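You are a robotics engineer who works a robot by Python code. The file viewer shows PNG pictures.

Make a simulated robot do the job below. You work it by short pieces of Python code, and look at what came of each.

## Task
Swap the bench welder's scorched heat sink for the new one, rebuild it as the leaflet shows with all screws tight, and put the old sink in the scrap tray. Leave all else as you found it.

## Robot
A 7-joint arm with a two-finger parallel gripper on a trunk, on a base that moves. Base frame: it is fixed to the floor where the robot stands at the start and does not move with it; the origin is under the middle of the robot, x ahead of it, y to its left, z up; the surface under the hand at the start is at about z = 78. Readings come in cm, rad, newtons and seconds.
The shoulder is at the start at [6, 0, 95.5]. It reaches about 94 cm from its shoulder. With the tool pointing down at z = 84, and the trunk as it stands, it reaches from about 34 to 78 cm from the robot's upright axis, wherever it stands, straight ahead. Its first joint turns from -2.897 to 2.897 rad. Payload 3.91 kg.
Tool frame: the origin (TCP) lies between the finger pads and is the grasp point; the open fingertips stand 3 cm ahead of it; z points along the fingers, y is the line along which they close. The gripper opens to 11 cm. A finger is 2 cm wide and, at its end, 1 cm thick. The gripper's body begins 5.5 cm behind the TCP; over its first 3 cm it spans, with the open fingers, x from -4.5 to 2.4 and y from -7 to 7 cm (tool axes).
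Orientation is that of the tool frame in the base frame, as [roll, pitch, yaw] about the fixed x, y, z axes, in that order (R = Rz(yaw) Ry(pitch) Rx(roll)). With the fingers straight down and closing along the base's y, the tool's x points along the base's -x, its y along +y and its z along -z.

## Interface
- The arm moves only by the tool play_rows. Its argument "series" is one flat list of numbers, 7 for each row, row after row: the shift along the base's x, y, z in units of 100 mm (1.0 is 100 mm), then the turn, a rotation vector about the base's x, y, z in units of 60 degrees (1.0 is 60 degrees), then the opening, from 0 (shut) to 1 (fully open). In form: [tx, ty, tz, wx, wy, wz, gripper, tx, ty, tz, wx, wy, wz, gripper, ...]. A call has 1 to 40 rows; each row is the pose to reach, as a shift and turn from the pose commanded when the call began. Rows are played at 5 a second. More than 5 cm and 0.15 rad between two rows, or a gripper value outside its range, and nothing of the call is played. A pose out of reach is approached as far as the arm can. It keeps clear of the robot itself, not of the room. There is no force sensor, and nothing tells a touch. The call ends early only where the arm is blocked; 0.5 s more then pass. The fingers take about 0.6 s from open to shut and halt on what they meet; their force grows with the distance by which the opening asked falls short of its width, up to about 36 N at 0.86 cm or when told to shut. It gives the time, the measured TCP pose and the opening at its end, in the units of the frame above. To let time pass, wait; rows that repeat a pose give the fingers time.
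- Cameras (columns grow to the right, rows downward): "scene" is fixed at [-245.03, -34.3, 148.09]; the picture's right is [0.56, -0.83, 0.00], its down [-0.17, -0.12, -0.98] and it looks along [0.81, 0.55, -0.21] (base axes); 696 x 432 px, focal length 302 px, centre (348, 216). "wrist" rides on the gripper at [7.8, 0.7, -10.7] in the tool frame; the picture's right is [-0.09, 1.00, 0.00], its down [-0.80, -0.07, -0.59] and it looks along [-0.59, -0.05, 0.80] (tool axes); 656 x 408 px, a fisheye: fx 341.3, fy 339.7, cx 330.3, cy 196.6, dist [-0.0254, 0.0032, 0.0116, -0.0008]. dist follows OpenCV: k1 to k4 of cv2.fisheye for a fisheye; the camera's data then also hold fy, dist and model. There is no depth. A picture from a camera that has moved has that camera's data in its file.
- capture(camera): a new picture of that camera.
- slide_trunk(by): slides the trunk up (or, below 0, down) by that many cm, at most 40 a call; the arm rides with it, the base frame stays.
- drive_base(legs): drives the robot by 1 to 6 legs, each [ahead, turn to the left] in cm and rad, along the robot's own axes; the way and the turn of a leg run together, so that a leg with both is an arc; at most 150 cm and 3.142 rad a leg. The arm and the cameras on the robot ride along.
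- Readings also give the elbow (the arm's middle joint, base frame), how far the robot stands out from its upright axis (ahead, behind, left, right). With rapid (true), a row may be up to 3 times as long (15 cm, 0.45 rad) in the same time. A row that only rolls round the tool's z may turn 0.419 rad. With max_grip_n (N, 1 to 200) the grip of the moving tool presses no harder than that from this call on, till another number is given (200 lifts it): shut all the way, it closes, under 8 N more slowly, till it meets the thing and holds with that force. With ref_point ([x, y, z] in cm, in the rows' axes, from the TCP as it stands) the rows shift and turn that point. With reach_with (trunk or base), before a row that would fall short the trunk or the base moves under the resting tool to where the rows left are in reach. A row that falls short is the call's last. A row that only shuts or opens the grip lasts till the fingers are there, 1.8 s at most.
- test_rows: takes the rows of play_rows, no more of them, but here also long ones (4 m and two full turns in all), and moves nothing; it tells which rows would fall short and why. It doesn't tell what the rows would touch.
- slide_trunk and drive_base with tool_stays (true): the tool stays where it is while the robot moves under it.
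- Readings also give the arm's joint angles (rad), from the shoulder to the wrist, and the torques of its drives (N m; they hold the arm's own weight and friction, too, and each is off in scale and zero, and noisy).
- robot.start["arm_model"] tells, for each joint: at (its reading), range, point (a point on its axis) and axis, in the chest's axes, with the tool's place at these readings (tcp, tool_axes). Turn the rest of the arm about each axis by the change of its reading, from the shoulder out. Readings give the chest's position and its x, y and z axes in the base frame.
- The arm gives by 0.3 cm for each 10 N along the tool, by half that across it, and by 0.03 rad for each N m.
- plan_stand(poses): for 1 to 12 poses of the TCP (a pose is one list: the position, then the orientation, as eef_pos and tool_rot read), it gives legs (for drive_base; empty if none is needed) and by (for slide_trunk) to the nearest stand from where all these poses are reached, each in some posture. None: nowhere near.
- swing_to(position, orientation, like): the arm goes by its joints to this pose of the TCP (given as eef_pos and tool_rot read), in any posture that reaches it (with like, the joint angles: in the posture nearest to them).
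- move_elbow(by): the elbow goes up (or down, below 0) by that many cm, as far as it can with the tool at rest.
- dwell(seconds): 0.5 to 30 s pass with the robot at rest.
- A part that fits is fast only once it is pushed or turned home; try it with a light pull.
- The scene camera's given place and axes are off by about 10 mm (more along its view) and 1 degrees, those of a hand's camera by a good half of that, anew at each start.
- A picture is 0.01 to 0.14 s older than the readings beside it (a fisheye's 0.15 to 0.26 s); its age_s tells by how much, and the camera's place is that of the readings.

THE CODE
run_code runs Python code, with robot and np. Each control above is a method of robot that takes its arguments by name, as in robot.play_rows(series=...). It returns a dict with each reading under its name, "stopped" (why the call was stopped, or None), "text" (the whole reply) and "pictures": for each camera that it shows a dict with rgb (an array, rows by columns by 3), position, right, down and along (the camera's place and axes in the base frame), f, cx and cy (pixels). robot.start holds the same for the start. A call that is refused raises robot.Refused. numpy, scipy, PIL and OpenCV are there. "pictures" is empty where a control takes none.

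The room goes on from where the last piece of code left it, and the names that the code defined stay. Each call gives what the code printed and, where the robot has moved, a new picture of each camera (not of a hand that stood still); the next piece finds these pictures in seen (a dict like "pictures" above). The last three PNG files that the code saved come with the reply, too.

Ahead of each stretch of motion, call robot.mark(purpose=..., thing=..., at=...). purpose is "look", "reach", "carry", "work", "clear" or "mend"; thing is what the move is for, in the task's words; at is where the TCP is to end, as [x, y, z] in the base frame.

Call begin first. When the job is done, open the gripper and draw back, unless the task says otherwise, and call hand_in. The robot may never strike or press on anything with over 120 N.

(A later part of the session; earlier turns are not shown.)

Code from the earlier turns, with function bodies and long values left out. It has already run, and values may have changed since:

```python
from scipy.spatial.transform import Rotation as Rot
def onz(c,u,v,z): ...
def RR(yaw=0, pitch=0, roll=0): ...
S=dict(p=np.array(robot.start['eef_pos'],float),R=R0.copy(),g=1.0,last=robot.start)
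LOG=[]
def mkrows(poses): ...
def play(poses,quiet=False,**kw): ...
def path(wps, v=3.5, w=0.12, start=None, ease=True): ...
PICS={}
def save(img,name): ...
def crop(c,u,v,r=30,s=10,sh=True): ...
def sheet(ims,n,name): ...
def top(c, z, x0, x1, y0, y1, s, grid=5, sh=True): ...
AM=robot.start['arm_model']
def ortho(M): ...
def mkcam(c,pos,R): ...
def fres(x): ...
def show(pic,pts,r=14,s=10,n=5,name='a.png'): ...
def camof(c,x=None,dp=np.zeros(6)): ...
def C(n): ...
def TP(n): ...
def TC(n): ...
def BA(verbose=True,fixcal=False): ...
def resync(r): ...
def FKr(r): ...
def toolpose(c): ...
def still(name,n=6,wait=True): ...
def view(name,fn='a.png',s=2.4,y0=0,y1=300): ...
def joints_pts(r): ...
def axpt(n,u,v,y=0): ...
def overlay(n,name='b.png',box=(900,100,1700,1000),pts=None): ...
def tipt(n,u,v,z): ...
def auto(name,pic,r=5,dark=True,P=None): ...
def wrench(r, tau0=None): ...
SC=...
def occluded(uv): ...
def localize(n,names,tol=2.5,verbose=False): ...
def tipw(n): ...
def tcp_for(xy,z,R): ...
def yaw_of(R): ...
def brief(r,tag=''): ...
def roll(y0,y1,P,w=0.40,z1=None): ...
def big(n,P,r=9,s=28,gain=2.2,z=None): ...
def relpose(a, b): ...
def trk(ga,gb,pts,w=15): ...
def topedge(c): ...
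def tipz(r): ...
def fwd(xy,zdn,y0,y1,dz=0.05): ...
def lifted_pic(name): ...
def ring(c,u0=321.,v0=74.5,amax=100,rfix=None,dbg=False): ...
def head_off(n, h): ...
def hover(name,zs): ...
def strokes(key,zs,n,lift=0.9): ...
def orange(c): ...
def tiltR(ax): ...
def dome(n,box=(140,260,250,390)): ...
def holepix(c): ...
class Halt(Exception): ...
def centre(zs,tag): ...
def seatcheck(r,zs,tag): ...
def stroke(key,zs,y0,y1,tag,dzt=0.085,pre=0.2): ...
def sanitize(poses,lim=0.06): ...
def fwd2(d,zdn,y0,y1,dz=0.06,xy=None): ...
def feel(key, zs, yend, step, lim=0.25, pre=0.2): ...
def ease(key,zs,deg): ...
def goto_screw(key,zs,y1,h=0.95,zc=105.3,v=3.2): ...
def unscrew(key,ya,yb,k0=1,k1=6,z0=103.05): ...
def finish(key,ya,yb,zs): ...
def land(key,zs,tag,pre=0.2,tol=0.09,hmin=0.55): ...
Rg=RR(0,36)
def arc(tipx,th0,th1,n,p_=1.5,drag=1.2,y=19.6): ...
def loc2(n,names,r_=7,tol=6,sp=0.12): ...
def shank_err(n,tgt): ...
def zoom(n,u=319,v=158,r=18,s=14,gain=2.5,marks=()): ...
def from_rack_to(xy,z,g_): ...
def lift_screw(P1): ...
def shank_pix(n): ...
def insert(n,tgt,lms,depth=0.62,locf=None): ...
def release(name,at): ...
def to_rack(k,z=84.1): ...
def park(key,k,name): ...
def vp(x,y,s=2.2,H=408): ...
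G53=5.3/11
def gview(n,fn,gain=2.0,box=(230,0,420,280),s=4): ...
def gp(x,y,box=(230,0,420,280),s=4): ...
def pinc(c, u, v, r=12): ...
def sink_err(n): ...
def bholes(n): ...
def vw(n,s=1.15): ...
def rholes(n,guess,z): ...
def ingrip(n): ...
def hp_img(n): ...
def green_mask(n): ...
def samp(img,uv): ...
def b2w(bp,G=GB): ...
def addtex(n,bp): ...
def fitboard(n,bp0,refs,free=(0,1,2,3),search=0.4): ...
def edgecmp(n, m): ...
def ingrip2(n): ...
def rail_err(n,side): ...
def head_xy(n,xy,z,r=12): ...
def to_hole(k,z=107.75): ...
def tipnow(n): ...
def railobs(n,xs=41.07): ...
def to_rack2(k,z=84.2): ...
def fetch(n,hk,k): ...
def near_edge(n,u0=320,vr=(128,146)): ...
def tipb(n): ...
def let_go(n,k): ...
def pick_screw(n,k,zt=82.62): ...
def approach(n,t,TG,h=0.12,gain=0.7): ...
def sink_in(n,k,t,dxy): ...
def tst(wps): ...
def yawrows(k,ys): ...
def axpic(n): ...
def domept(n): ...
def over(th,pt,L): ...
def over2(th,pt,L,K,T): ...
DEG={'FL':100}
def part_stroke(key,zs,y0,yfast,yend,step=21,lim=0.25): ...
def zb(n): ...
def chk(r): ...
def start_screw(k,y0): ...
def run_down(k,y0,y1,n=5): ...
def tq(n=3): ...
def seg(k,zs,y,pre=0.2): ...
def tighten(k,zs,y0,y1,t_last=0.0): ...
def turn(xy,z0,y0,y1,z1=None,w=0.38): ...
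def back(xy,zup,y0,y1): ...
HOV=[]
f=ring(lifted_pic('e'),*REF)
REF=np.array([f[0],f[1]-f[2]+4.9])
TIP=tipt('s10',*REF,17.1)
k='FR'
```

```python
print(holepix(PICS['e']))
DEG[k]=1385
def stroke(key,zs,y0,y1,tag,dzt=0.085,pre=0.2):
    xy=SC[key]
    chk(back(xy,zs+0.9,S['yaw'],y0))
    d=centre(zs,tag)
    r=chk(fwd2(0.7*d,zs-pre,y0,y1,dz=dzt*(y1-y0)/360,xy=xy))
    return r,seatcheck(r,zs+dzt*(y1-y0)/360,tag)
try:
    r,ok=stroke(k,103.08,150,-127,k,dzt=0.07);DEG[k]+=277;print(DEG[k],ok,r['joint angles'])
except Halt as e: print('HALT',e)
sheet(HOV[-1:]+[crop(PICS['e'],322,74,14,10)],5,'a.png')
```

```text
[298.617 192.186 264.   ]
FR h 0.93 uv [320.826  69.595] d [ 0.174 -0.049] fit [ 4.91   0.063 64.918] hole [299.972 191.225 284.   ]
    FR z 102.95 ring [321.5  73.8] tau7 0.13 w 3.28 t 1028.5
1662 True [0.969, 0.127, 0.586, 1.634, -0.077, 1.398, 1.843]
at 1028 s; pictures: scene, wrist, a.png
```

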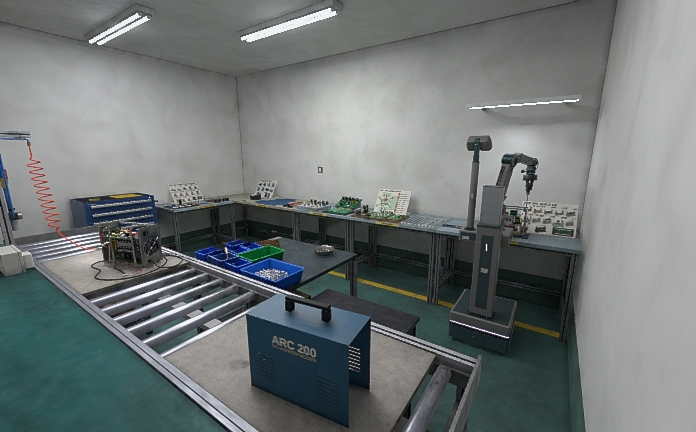

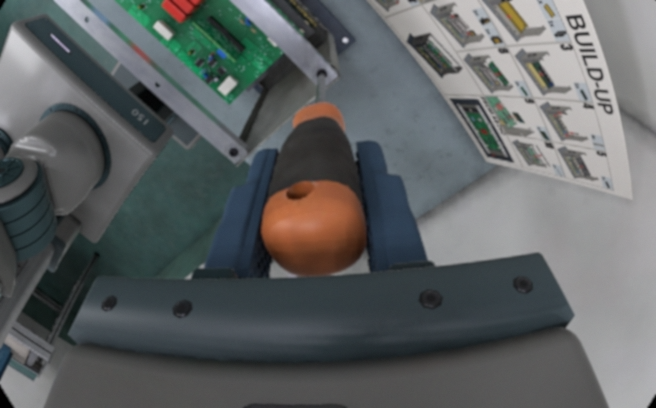

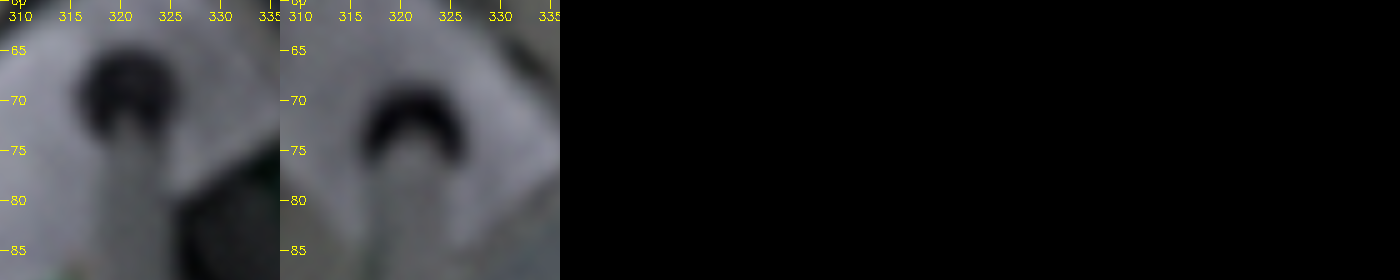

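```python
try:
    r,ok=stroke(k,102.97,150,60,k,dzt=0.07);DEG[k]+=90;print(DEG[k],ok,r['joint angles'])
except Halt as e: print('HALT',e)
sheet(HOV[-1:]+[crop(PICS['e'],322,74,14,10)],5,'a.png')
```

```text
FR h 0.91 uv [321.034  70.6  ] d [ 0.095 -0.013] fit [ 4.94   0.087 67.066] hole [299.877 191.033 276.   ]
    FR z 102.91 ring [321.4  73.6] tau7 0.37 w 3.28 t 1034.8
1752 True [1.281, 0.178, 0.969, 1.634, -0.145, 1.401, -1.354]
at 1035 s; pictures: scene, wrist, a.png
```

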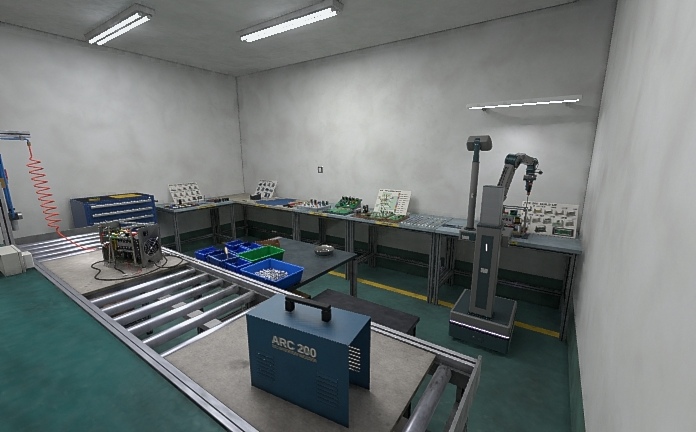

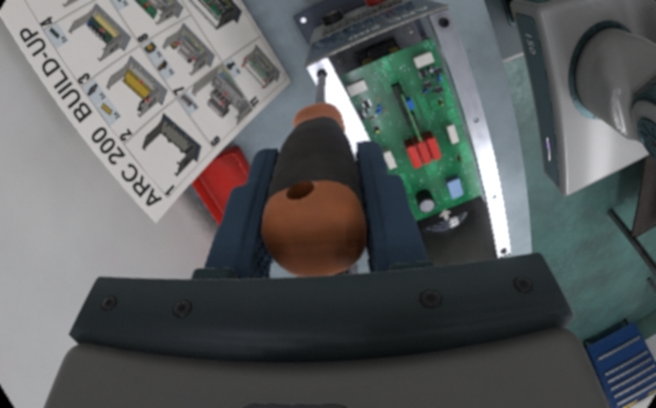

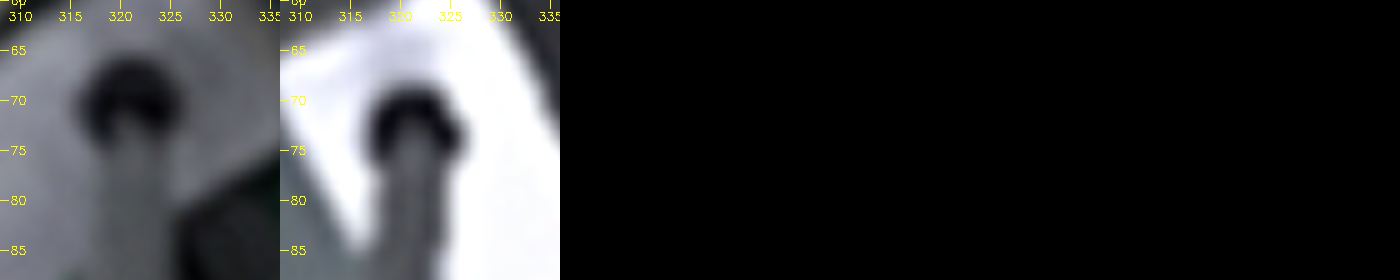

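```python
DEG[k]+=277
try:
    r,t7=seg(k,102.94,10)
    if t7<0.72:
        chk(r)
        while t7<0.72 and DEG[k]<2230:
            r,t7=seg(k,102.94,S['yaw']-7)
            if t7<0.72: chk(r)
    c=lifted_pic('e');print(ring(c,*REF),holepix(c))
except Halt as e: print('HALT',e)
sheet([crop(PICS['e'],322,74,14,10)],5,'a.png')
```

```text
10 cum 2079 [ 52.01 -18.5  102.91] 0.42 3.28 dyaw 0.014 q7 -0.501
      3 cum 2086 [ 52.02 -18.56 102.91] 0.48 3.28 dyaw 0.015 q7 -0.387
      -4 cum 2093 [ 51.95 -18.55 102.88] 0.48 3.28 dyaw 0.013 q7 -0.267
      -11 cum 2100 [ 52.01 -18.53 102.89] 0.56 3.28 dyaw 0.014 q7 -0.15
      -18 cum 2107 [ 51.96 -18.54 102.88] 0.55 3.28 dyaw 0.019 q7 -0.033
      -25 cum 2114 [ 51.95 -18.56 102.89] 0.5 3.28 dyaw 0.018 q7 0.087
      -32 cum 2121 [ 51.91 -18.58 102.99] 0.47 3.28 dyaw 0.015 q7 0.201
      -39 cum 2128 [ 51.85 -18.45 102.96] 1.16 3.3 dyaw 0.036 q7 0.305
[321.439  73.733   4.912   0.039 126.328] [300.274 191.034 296.   ]
at 1040 s; pictures: scene, wrist, a.png
```

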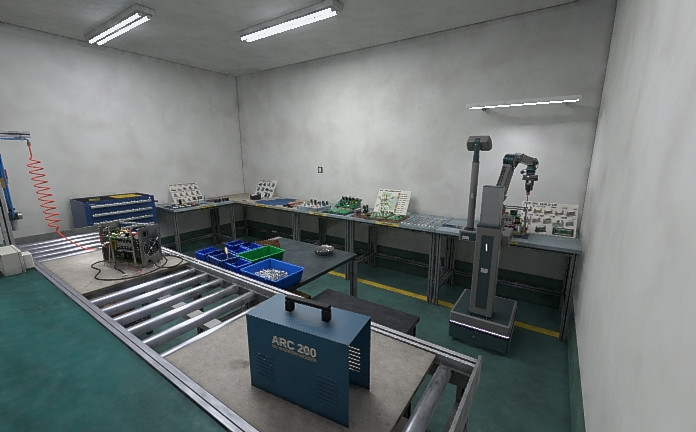

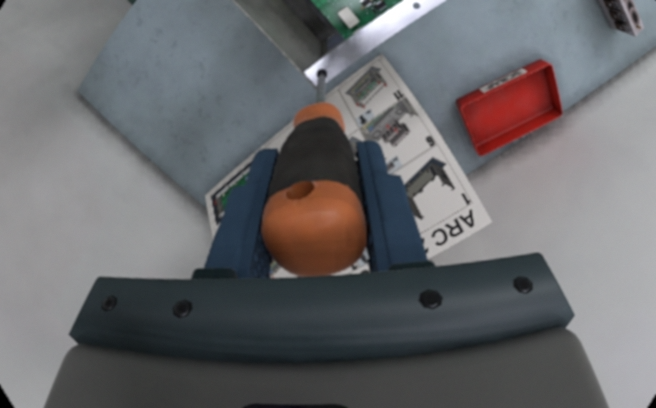

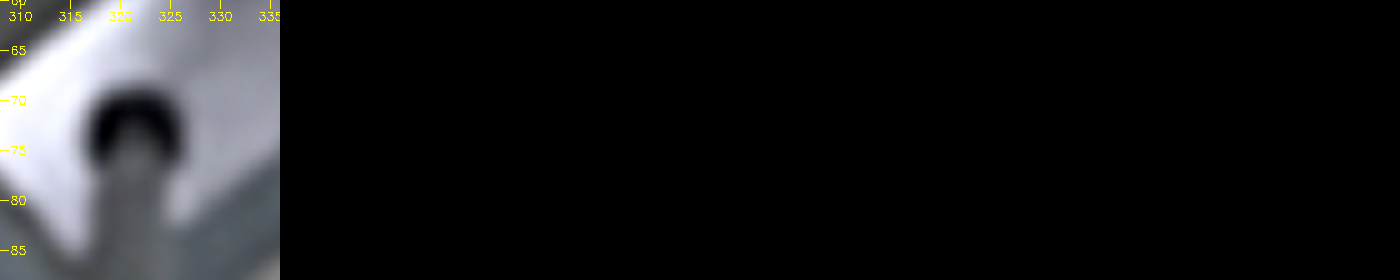

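```python
ease('FR',102.92,3)
robot.mark(purpose='carry',thing='screwdriver',at=[65.0,19.5,81.25])
P0=S['p'].copy();P0[2]=122.8
wps=[(P0,None,0,0.9),([57.5,-4,122.8],RR(-12,4),0,3.6),([66,10,114],RR(0,22),0,4.0),([73,18.6,99],Rg,0,4.0),([74.8,19.6,93.2],Rg,0,2.0)]
ps=path(wps)
for P,R,g in ps: print(np.round(P,1),np.round(P+R@TIP,1))
print(robot.test_rows(series=mkrows(ps))['text'][:400])
```

```text
eased 0.01 3.27
[ 52.1 -18.5 120.7] [ 51.9 -18.4 103.6]
[ 52.1 -18.5 121.4] [ 51.9 -18.4 104.3]
[ 52.1 -18.5 122.1] [ 51.9 -18.4 105. ]
[ 52.1 -18.5 122.8] [ 51.9 -18.4 105.7]
[ 53.2 -15.6 122.8] [ 53.2 -15.6 105.7]
[ 54.3 -12.7 122.8] [ 54.5 -12.8 105.7]
[ 55.3  -9.8 122.8] [ 55.8  -9.9 105.7]
[ 56.4  -6.9 122.8] [ 57.1  -7.1 105.7]
[ 57.5  -4.  122.8] [ 58.4  -4.2 105.7]
[ 59.2  -1.2 121. ] [ 61.2  -1.4 104.1]
[ 60.9   1.6 119.3] [ 64.    1.4 102.5]
[ 62.6   4.4 117.5] [ 66.7   4.2 100.9]
[ 64.3   7.2 115.8] [69.5  7.1 99.5]
[ 66.  10. 114.] [72.2 10.  98.1]
[ 67.4  11.7 111. ] [74.3 11.7 95.4]
[ 68.8  13.4 108. ] [76.5 13.4 92.7]
[ 70.2  15.2 105. ] [78.6 15.2 90.1]
[ 71.6  16.9 102. ] [80.8 16.9 87.6]
[73.  18.6 99. ] [82.8 18.6 85. ]
[73.4 18.8 97.6] [83.3 18.9 83.6]
[73.9 19.1 96.1] [83.7 19.1 82.1]
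[74.4 19.4 94.6] [84.2 19.4 80.7]
[74.8 19.6 93.2] [84.6 19.6 79.2]
every row is in reach
at 1040 s; pictures: scene, wrist
```

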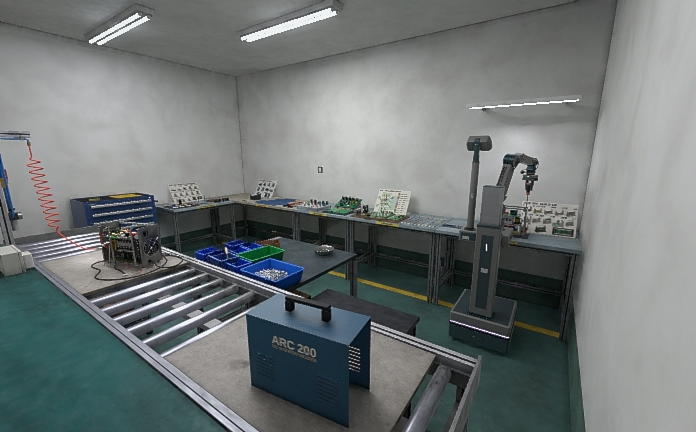

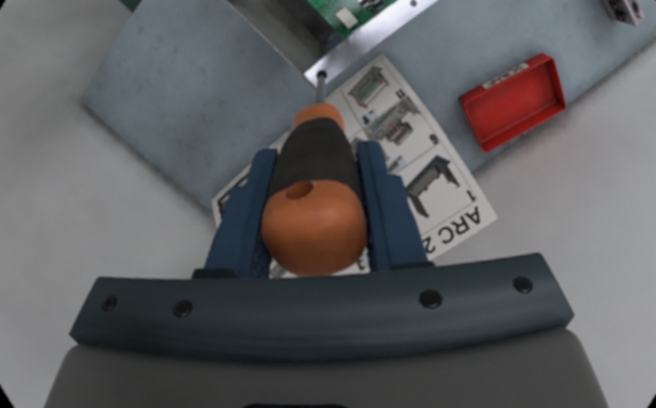

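```python
r=play(ps)
c=still('z1');view('z1','a.png',y1=408,s=2)
print(tipz(S['last']),S['last']['elbow'])
```

```text
t 1045.2 pos [74.61, 19.55, 93.13] err [-0.19 -0.05 -0.07] roterr [-0.     0.     0.003] w 3.27 
 q [-0.079, 0.716, 0.408, 1.716, -1.351, 0.454, 1.487] tau [0.46, -22.05, 3.11, -6.06, -0.3, -0.12, 0.01]
z1 pose [74.666 19.46  93.108] err [-0.134 -0.14  -0.092] roterr [-0.    -0.001  0.004] w 3.27 tau [0.27, -22.01, 3.13, -6.23, -0.31, -0.05, -0.01]
[84.534 19.487 79.158] [40.08, 3.73, 131.97]
at 1046 s; pictures: scene, wrist, a.png
```

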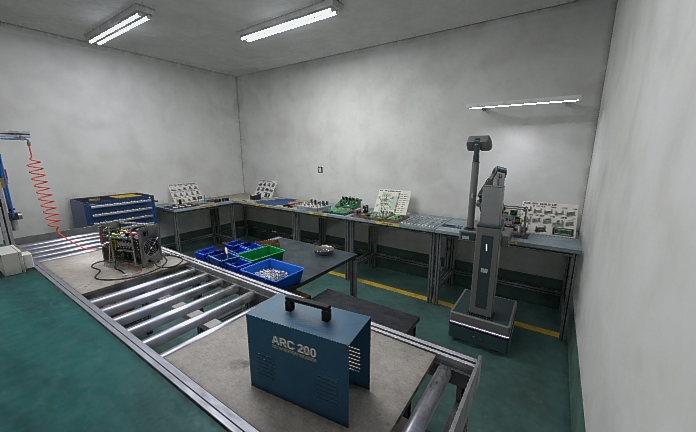

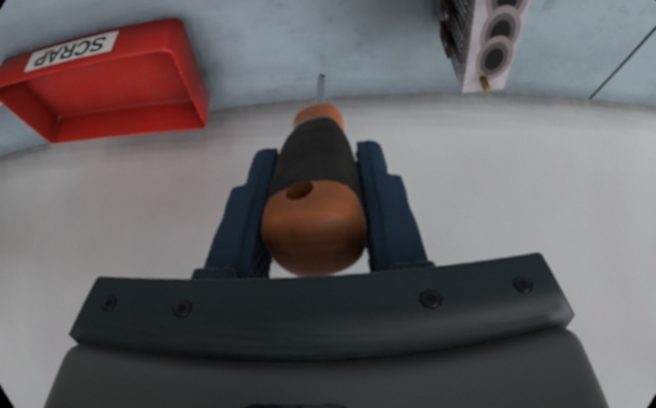

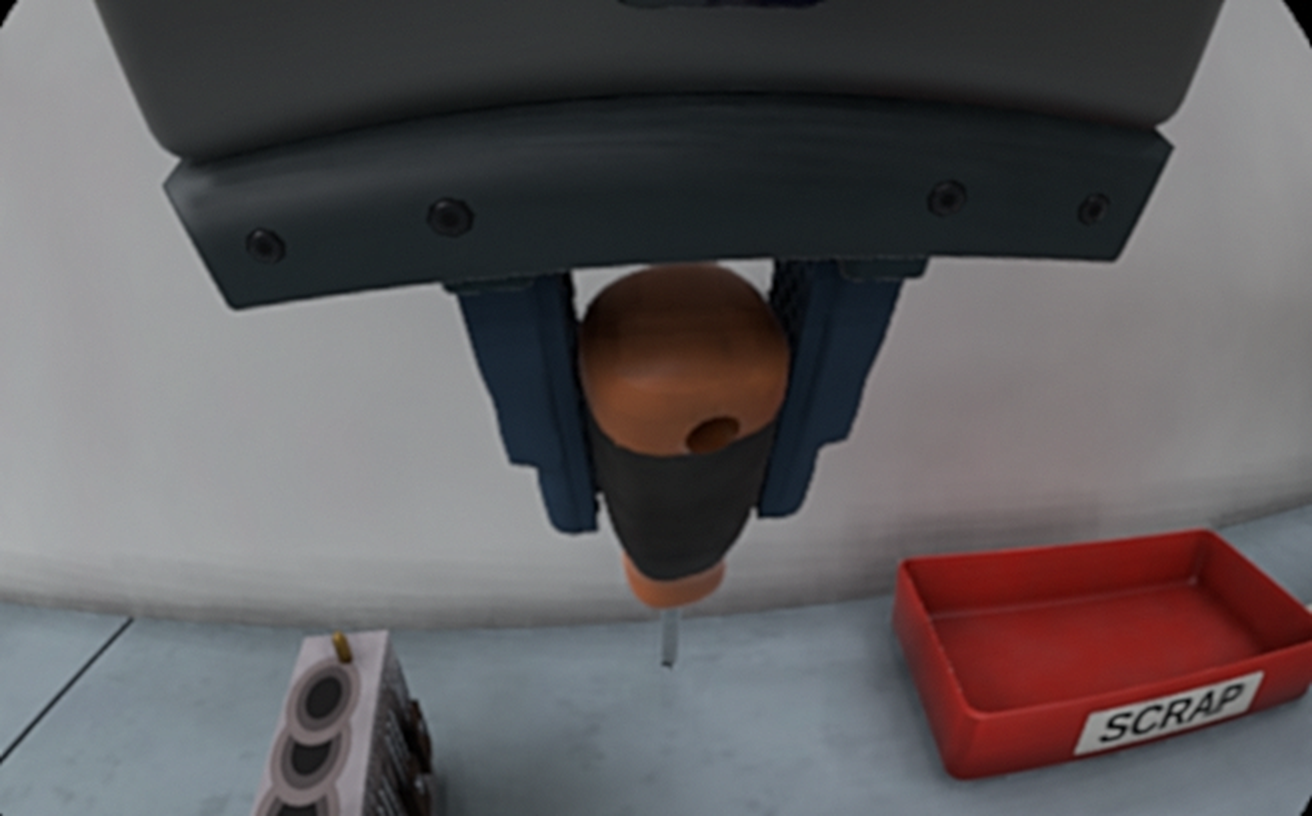

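```python
def jpts(l):
    q=l['joint angles'];R=np.eye(3);t=np.zeros(3);out=[]
    for i in range(7):
        a=np.array(AM['axis'][i]);a=a/np.linalg.norm(a);p_=np.array(AM['point'][i])
        out.append(R@p_+t)
        Ri=Rot.from_rotvec(a*(q[i]-AM['at'][i])).as_matrix();t=t+R@(p_-Ri@p_);R=R@Ri
    return np.array(out)+l['chest position']
for l in (LOG[181],LOG[183],S['last']): print(np.round(jpts(l),1),l['eef_pos'],l['chest position'])
print(onz(PICS['z1'],321,98,78))
for P,R,g in arc(84.6,54,16,8,drag=2.2): print(P)
```

```text
[[  6.    0.1  89.4]
 [  6.    0.1 105.4]
 [ 13.7   3.  113.4]
 [ 34.   10.6 129.1]
 [ 44.4  14.2 124.6]
 [ 61.4  19.7 108.9]
 [ 65.5  19.7 103.2]] [73.3, 19.73, 92.2] [0.01, 0.08, 105.43]
[[  6.    0.1  89.4]
 [  6.    0.1 105.4]
 [ 12.7   6.3 112.2]
 [ 30.9  21.  125.4]
 [ 39.8  22.  117.7]
 [ 52.9  19.6  97.9]
 [ 57.   19.6  92.3]] [64.97, 19.54, 81.38] [-0.0, 0.07, 105.43]
[[ 12.8  -0.1  89.5]
 [ 12.9  -0.1 105.5]
 [ 20.3   0.5 114.1]
 [ 40.2   3.6 131.9]
 [ 49.3   9.  126.5]
 [ 62.6  19.4 109.7]
 [ 66.7  19.4 104.1]] [74.63, 19.52, 93.07] [6.85, -0.07, 105.46]
[90.154 18.212 78.   ]
[73.289 19.6   91.169]
[72.129 19.6   90.283]
[71.046 19.6   89.321]
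[70.046 19.6   88.29 ]
[69.133 19.6   87.198]
[68.313 19.6   86.051]
[67.591 19.6   84.858]
[66.968 19.6   83.627]
at 1046 s; pictures: none, as the robot has not moved
```

```python
Rz4=Rot.from_euler('z',-4,degrees=True).as_matrix();Rh=Rz4@Rg
def loc(P): return Rz4@(np.array(P,float)-[65,19.6,0])+[65,20.3,0]
ps=[(loc([74.75,19.6,92.6]),Rot.from_euler('z',-2,degrees=True).as_matrix()@Rg,0),(loc([74.6,19.6,92.1]),Rh,0),(loc([74.5,19.6,91.95]),Rh,0)]
ps+=[(loc(P),Rh,0) for P,R,g in arc(84.6,54,16,10,drag=2.2)]
print(robot.test_rows(series=mkrows(ps))['text'][:300])
r=play(ps,max_grip_n=5)
c=still('z2');view('z2','a.png',y1=408,s=2);print(np.round(jpts(S['last']),1))
```

```text
every row is in reach
t 1048.7 pos [66.84, 20.15, 83.51] err [-0.124 -0.013 -0.117] roterr [-0.001 -0.004 -0.002] w 1.31 
 q [-0.211, 0.789, 0.316, 1.955, -1.932, 0.513, 2.269] tau [-0.23, -20.61, 2.17, -4.54, -0.18, 0.38, -0.01]
z2 pose [66.866 20.087 83.507] err [-0.097 -0.076 -0.12 ] roterr [-0.001 -0.004 -0.003] w 0.01 tau [-0.52, -20.82, 2.37, -3.9, -0.22, 0.39, -0.05]
[[ 12.8  -0.1  89.4]
 [ 12.9  -0.1 105.4]
 [ 20.7   1.6 113.4]
 [ 41.4   7.2 129.7]
 [ 47.9  12.4 121.2]
 [ 54.8  20.9 100.1]
 [ 58.9  20.6  94.4]]
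at 1049 s; pictures: scene, wrist, a.png
```

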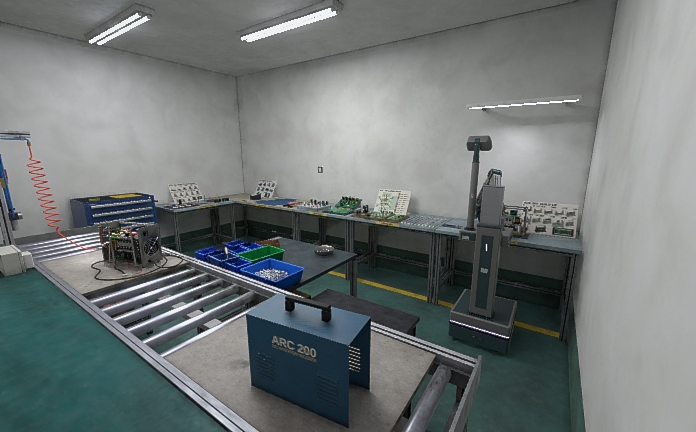

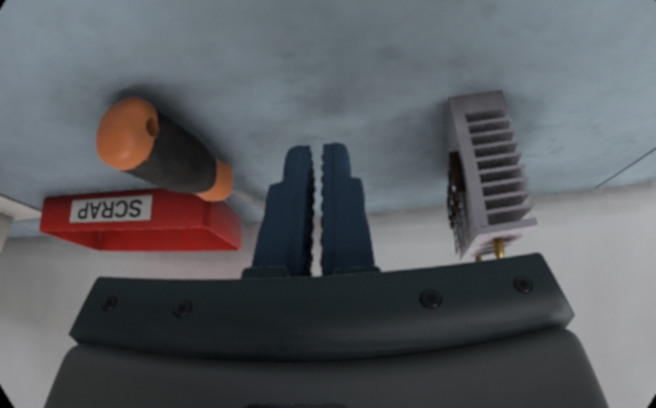

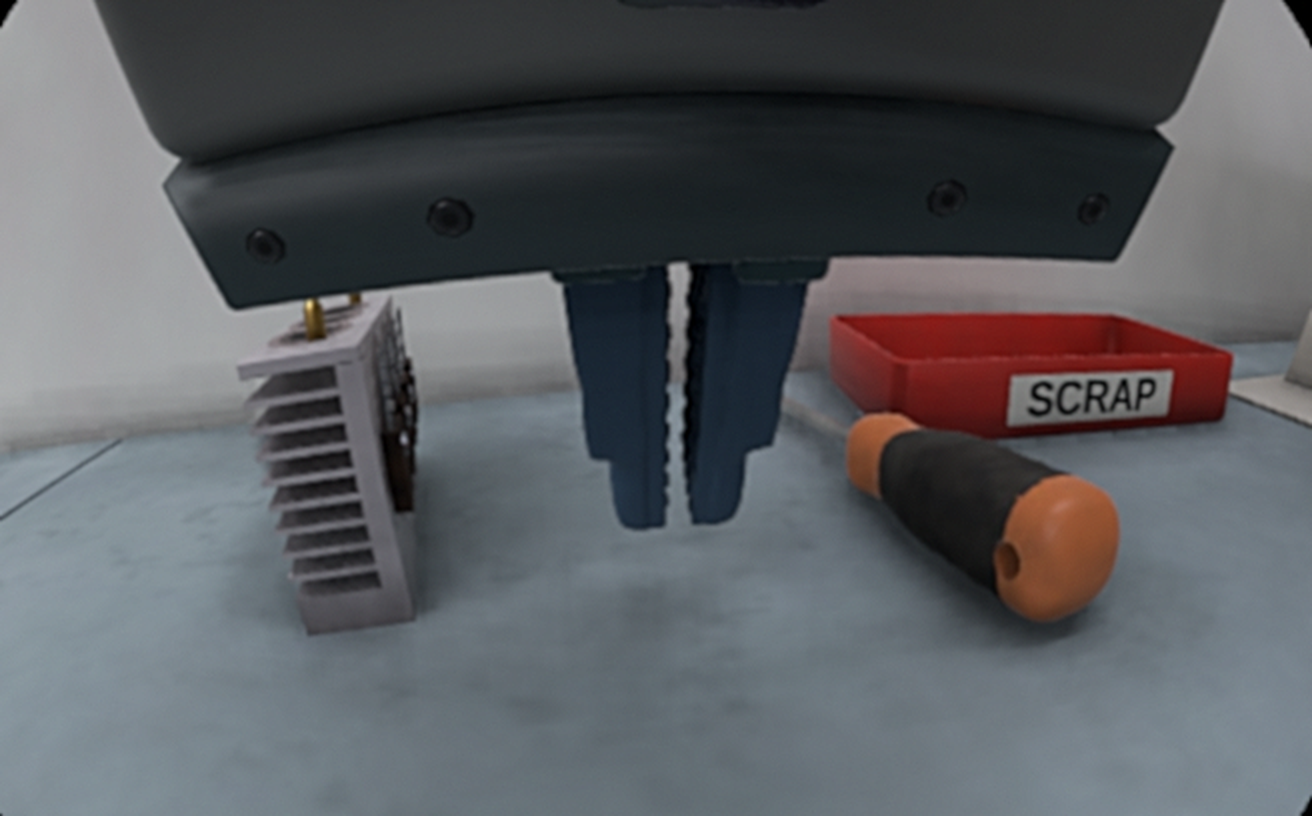

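```python
c=still('z3')
for uv in [(125,130),(219,181),(232,190),(262,204)]: print(uv,onz(c,*uv,79.7))
sheet([crop(c,165,150,90,5),crop(PICS['z2'],165,150,90,5)],2,'a.png')
```

```text
z3 pose [66.85  20.092 83.52 ] err [-0.114 -0.07  -0.107] roterr [-0.001 -0.004 -0.003] w 0.01 tau [0.14, -20.58, 2.44, -4.01, -0.26, 0.48, 0.01]
(125, 130) [65.211 10.516 79.7  ]
(219, 181) [73.247 11.976 79.7  ]
(232, 190) [75.199 12.06  79.7  ]
(262, 204) [79.14 12.95 79.7 ]
at 1050 s; pictures: scene, wrist, a.png
```

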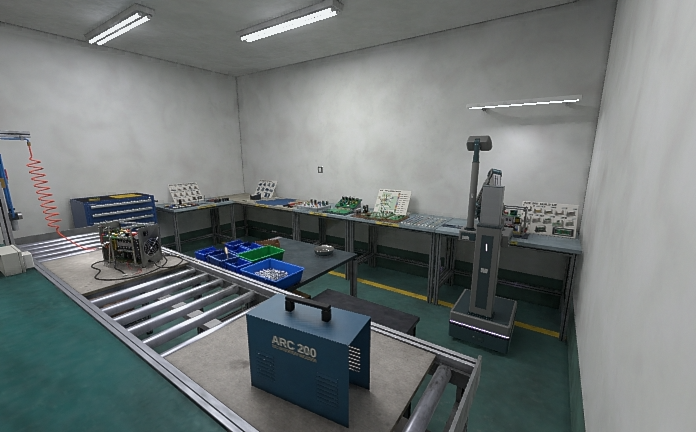

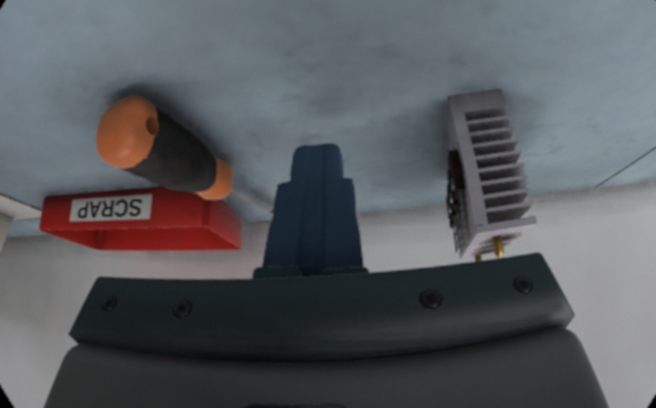

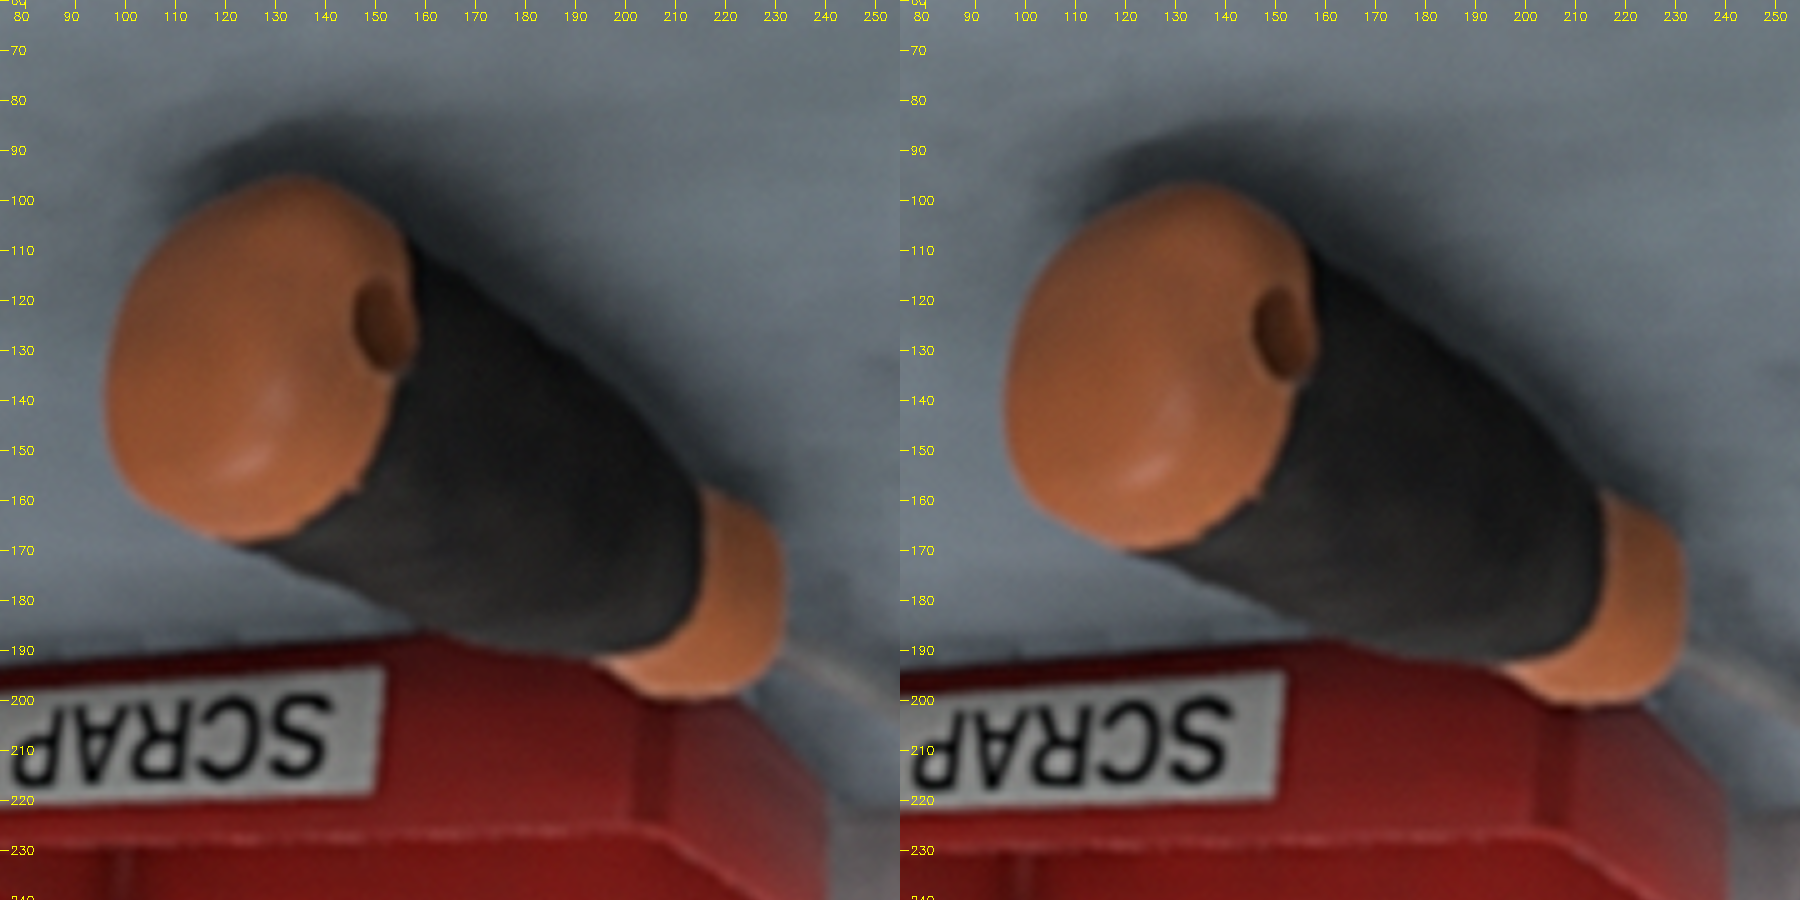

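```python
print('bar',tipt('z3',100,280,-5.5),tipt('z3',543,255,-5.5))
print('sink base',onz(c,448,98,78),onz(c,502,90,78))
robot.mark(purpose='mend',thing='screwdriver',at=[67.9,11.0,81.3])
ps=path([([67.5,18.5,86.5],RR(0,24),0.25,2.0),([68,13.5,88.5],RR(7,8),0.55,2.5),([67.9,11.0,86.5],RR(10,0),0.6,1.6)])
print(robot.test_rows(series=mkrows(ps))['text'][:300])
r=play(ps,max_grip_n=20)
c=still('z4');save(top(c,79.7,58,90,2,34,28),'a.png');print(np.round(jpts(S['last']),1))
```

```text
bar [ 1.951 -5.731 -5.5  ] [ 1.968  5.814 -5.5  ]
sink base [69.171 26.163 78.   ] [68.588 29.106 78.   ]
every row is in reach
t 1052.0 pos [67.62, 10.79, 86.72] err [-0.28 -0.21  0.22] roterr [-0.002 -0.002  0.004] w 6.62 
 q [0.293, 0.915, 0.745, 1.621, -0.752, 0.911, 0.56] tau [-0.24, -21.0, 5.69, -4.85, -0.05, 0.08, 0.02]
z4 pose [67.59  10.923 86.633] err [-0.31  -0.077  0.133] roterr [-0.002 -0.002  0.004] w 6.62 tau [0.0, -21.51, 5.53, -4.64, 0.01, 0.03, -0.02]
[[ 12.8  -0.1  89.4]
 [ 12.8  -0.1 105.4]
 [ 21.5  -2.7 112.3]
 [ 44.   -6.8 126.4]
 [ 53.6  -1.6 121.7]
 [ 67.5  11.  107.1]
 [ 67.6  11.  100.1]]
at 1053 s; pictures: scene, wrist, a.png
```

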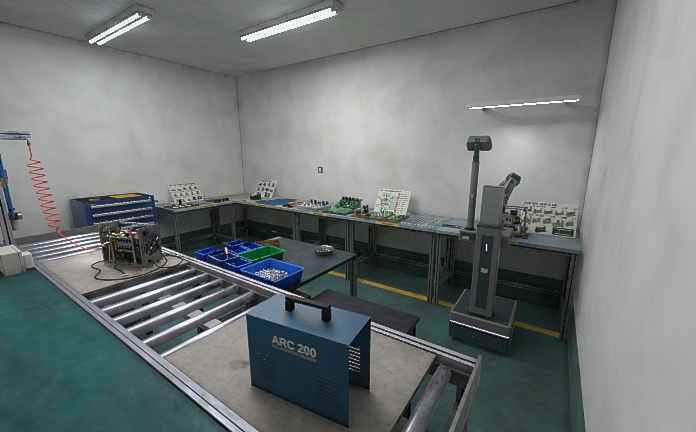

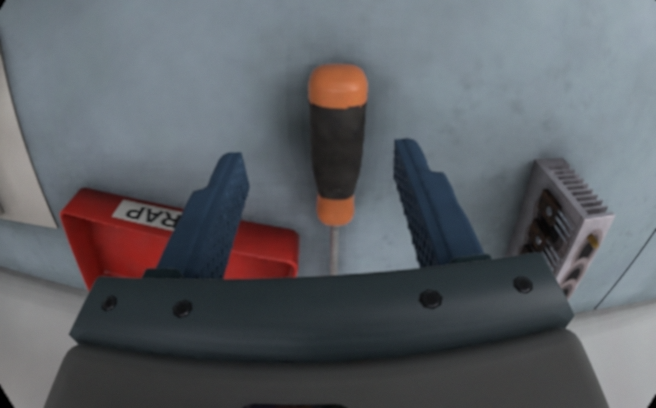

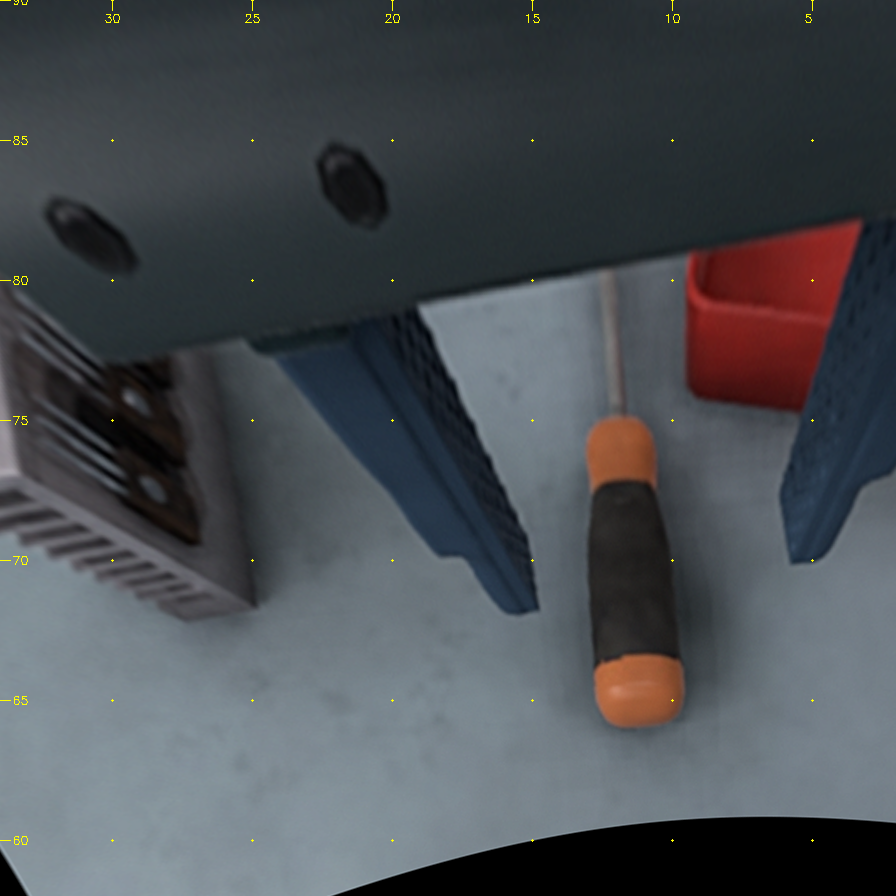

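```python
ps=path([([68.7,11.45,83.5],RR(4.5),0.5,1.6),([68.75,11.45,81.35],RR(4.5),0.45,1.1)])
ps+=[(ps[-1][0],ps[-1][1],0.0)]
r=play(ps,max_grip_n=20)
if 2.9<r['gripper_width']<3.6 and not r['stopped']:
    ps=path([([68.3,12.6,82.8],RR(4),0,1.2),([66.7,18.2,82.8],RR(0.5),0,2.2),([66.35,19.4,82.0],RR(0),0,1.0),([66.35,19.4,81.35],RR(0),0,0.35)])
    r=play(ps)
    c=still('z5');save(top(c,79.7,58,90,2,34,28),'a.png')
```

```text
t 1055.0 pos [68.59, 11.47, 81.16] err [-0.16  0.02 -0.19] roterr [-0.    -0.005  0.002] w 3.1 
 q [0.239, 1.016, 0.675, 1.573, -0.794, 0.84, 0.675] tau [0.12, -22.07, 5.76, -4.6, -0.04, 0.05, 0.03]
t 1057.4 pos [66.09, 19.36, 81.32] err [-0.26 -0.04 -0.03] roterr [ 0.001 -0.003  0.004] w 3.1 
 q [0.082, 1.0, 0.654, 1.585, -0.773, 0.826, 0.888] tau [0.28, -23.46, 5.57, -4.37, 0.01, -0.02, -0.05]
z5 pose [66.086 19.288 81.272] err [-0.264 -0.112 -0.078] roterr [ 0.001 -0.004  0.004] w 3.1 tau [0.18, -23.18, 5.63, -4.67, -0.02, 0.02, 0.02]
at 1058 s; pictures: scene, wrist, a.png
```

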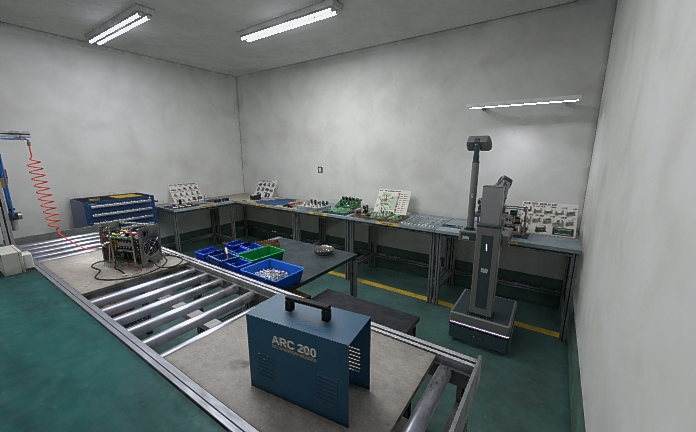

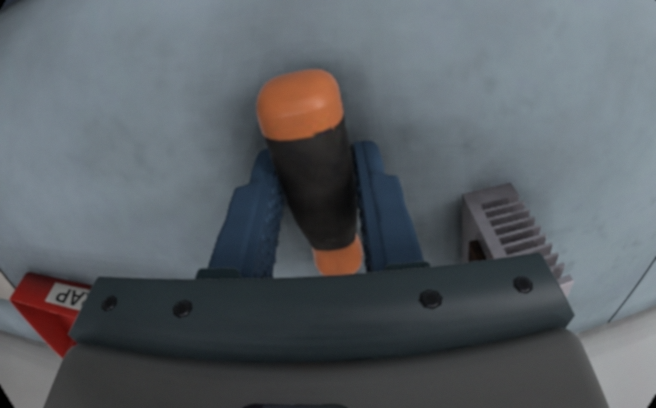

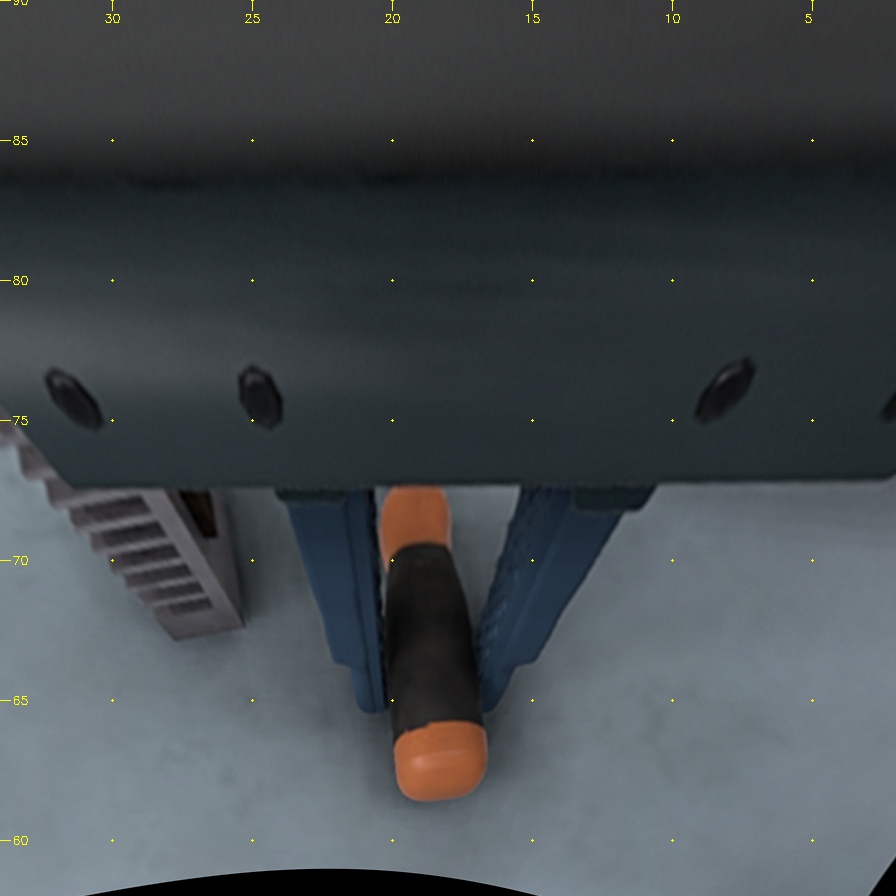

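```python
robot.mark(purpose='clear',thing='screwdriver',at=[66.6,19.8,88])
P=S['p'].copy();R=S['R']
ps=[(P-[0,0,0.1],R,0.30),(P-[0,0,0.1],R,0.36),(P-[0,0,0.1],R,0.43),(P,R,0.45)]
ps+=path([([66.35,19.4,85.5],R,0.46,1.5),([67,20.5,90],R,G53,2.5)],start=ps[-1])
r=play(ps)
c=still('z6');save(top(C('z6'),79.7,58,90,8,40,28),'a.png');view('z6','b.png',y1=408,s=2)
```

```text
t 1060.6 pos [66.78, 20.73, 90.26] err [-0.22  0.23  0.26] roterr [ 0.001 -0.003  0.004] w 5.28 
 q [0.106, 0.883, 0.742, 1.536, -0.677, 0.988, 0.833] tau [-0.32, -21.82, 5.65, -5.36, 0.08, 0.12, -0.03]
z6 pose [66.754 20.614 90.214] err [-0.246  0.114  0.214] roterr [ 0.001 -0.003  0.003] w 5.28 tau [-0.06, -21.47, 5.47, -5.16, -0.03, 0.01, 0.0]
at 1061 s; pictures: scene, wrist, a.png, b.png
```

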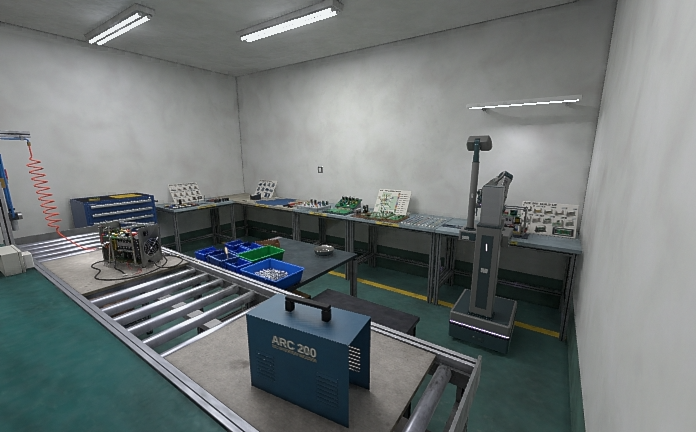

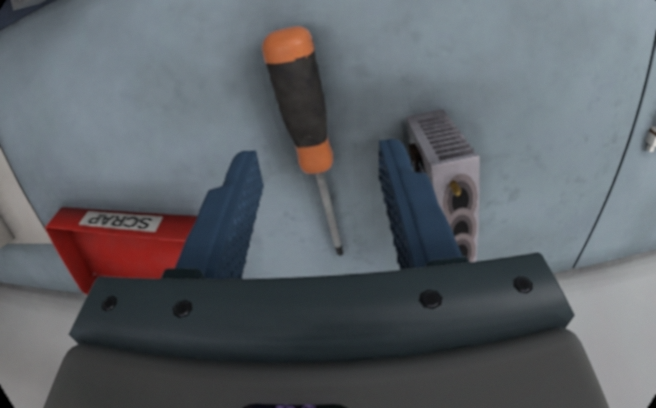

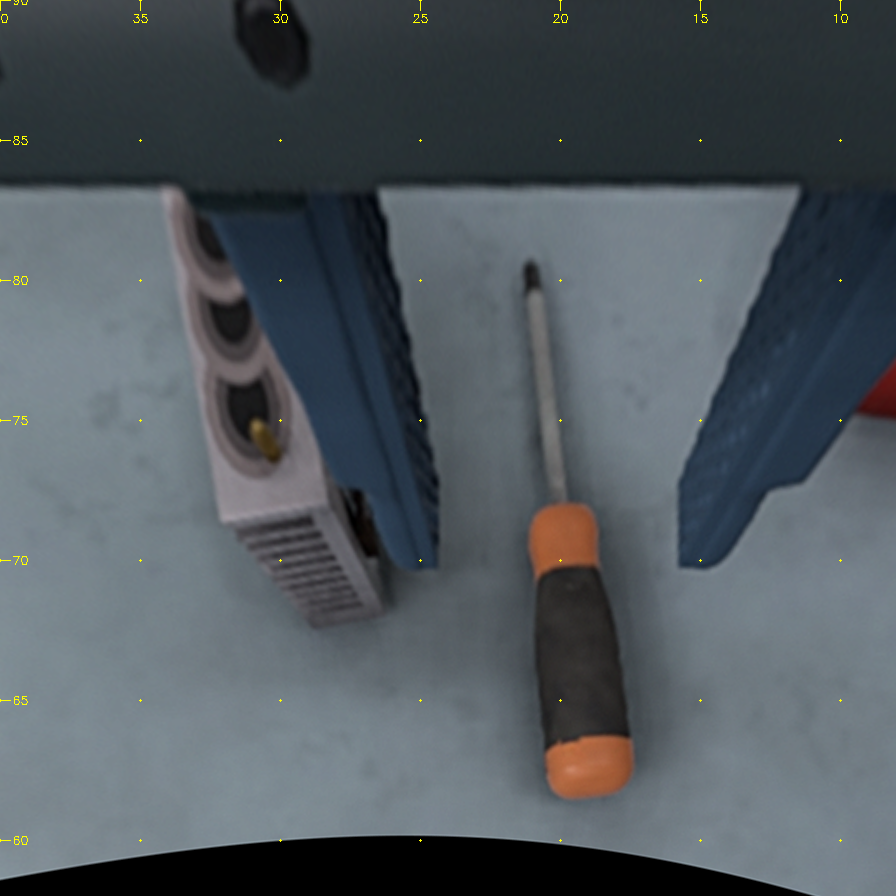

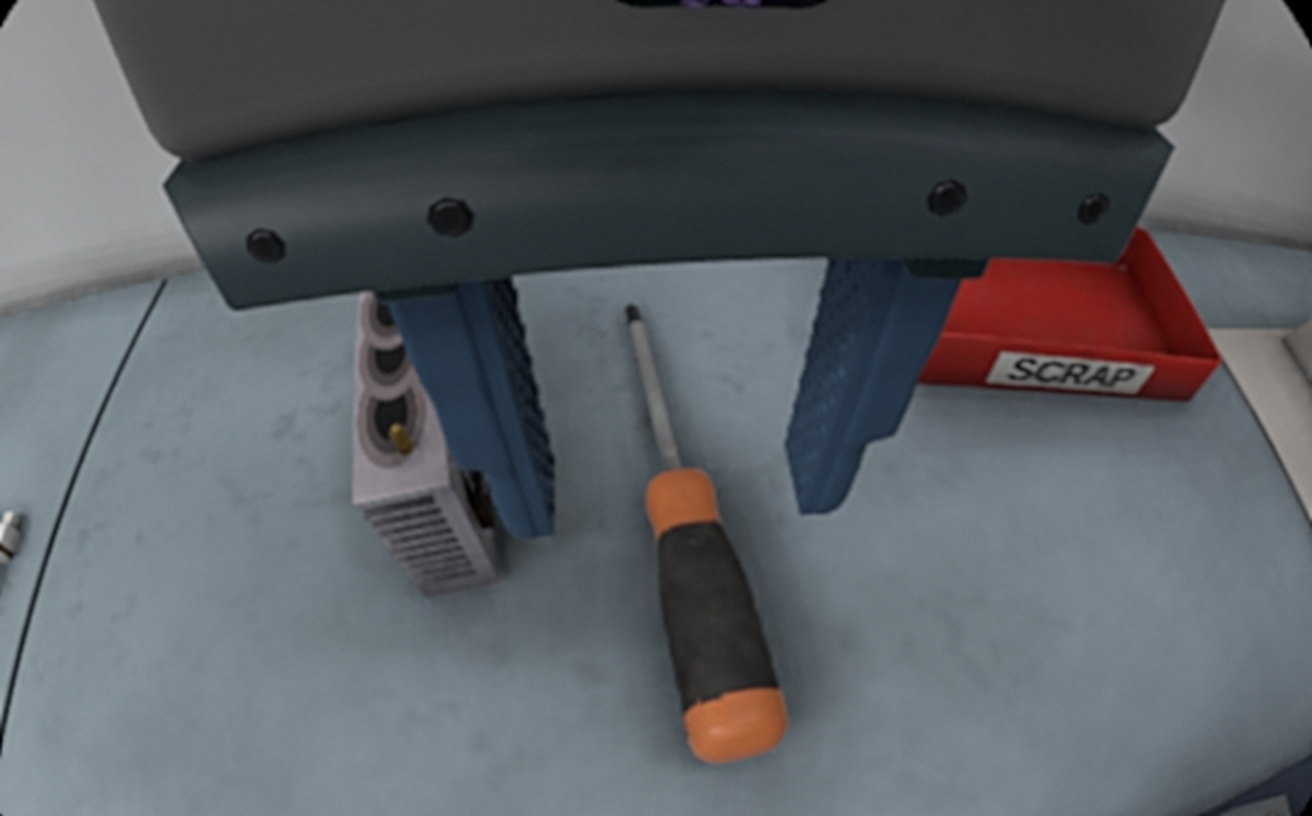

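```python
sheet([top(C('z1'),82,72,94,-16,14,22),top(C('z1'),78,72,94,-16,14,22),top(C('z6'),82,72,94,-16,14,22),top(C('z4'),82,72,94,-16,14,22)],2,'a.png')
sheet([crop(PICS['z6'],445,170,70,6),crop(PICS['z3'],490,170,90,5)],2,'b.png')
print(onz(C('z1'),321,98,78),onz(C('z1'),230,107,78),onz(C('z1'),20,152,78))
```

```text
[89.665 19.121 78.   ] [89.516 10.032 78.   ] [ 89.883 -24.54   78.   ]
at 1061 s; pictures: a.png, b.png
```

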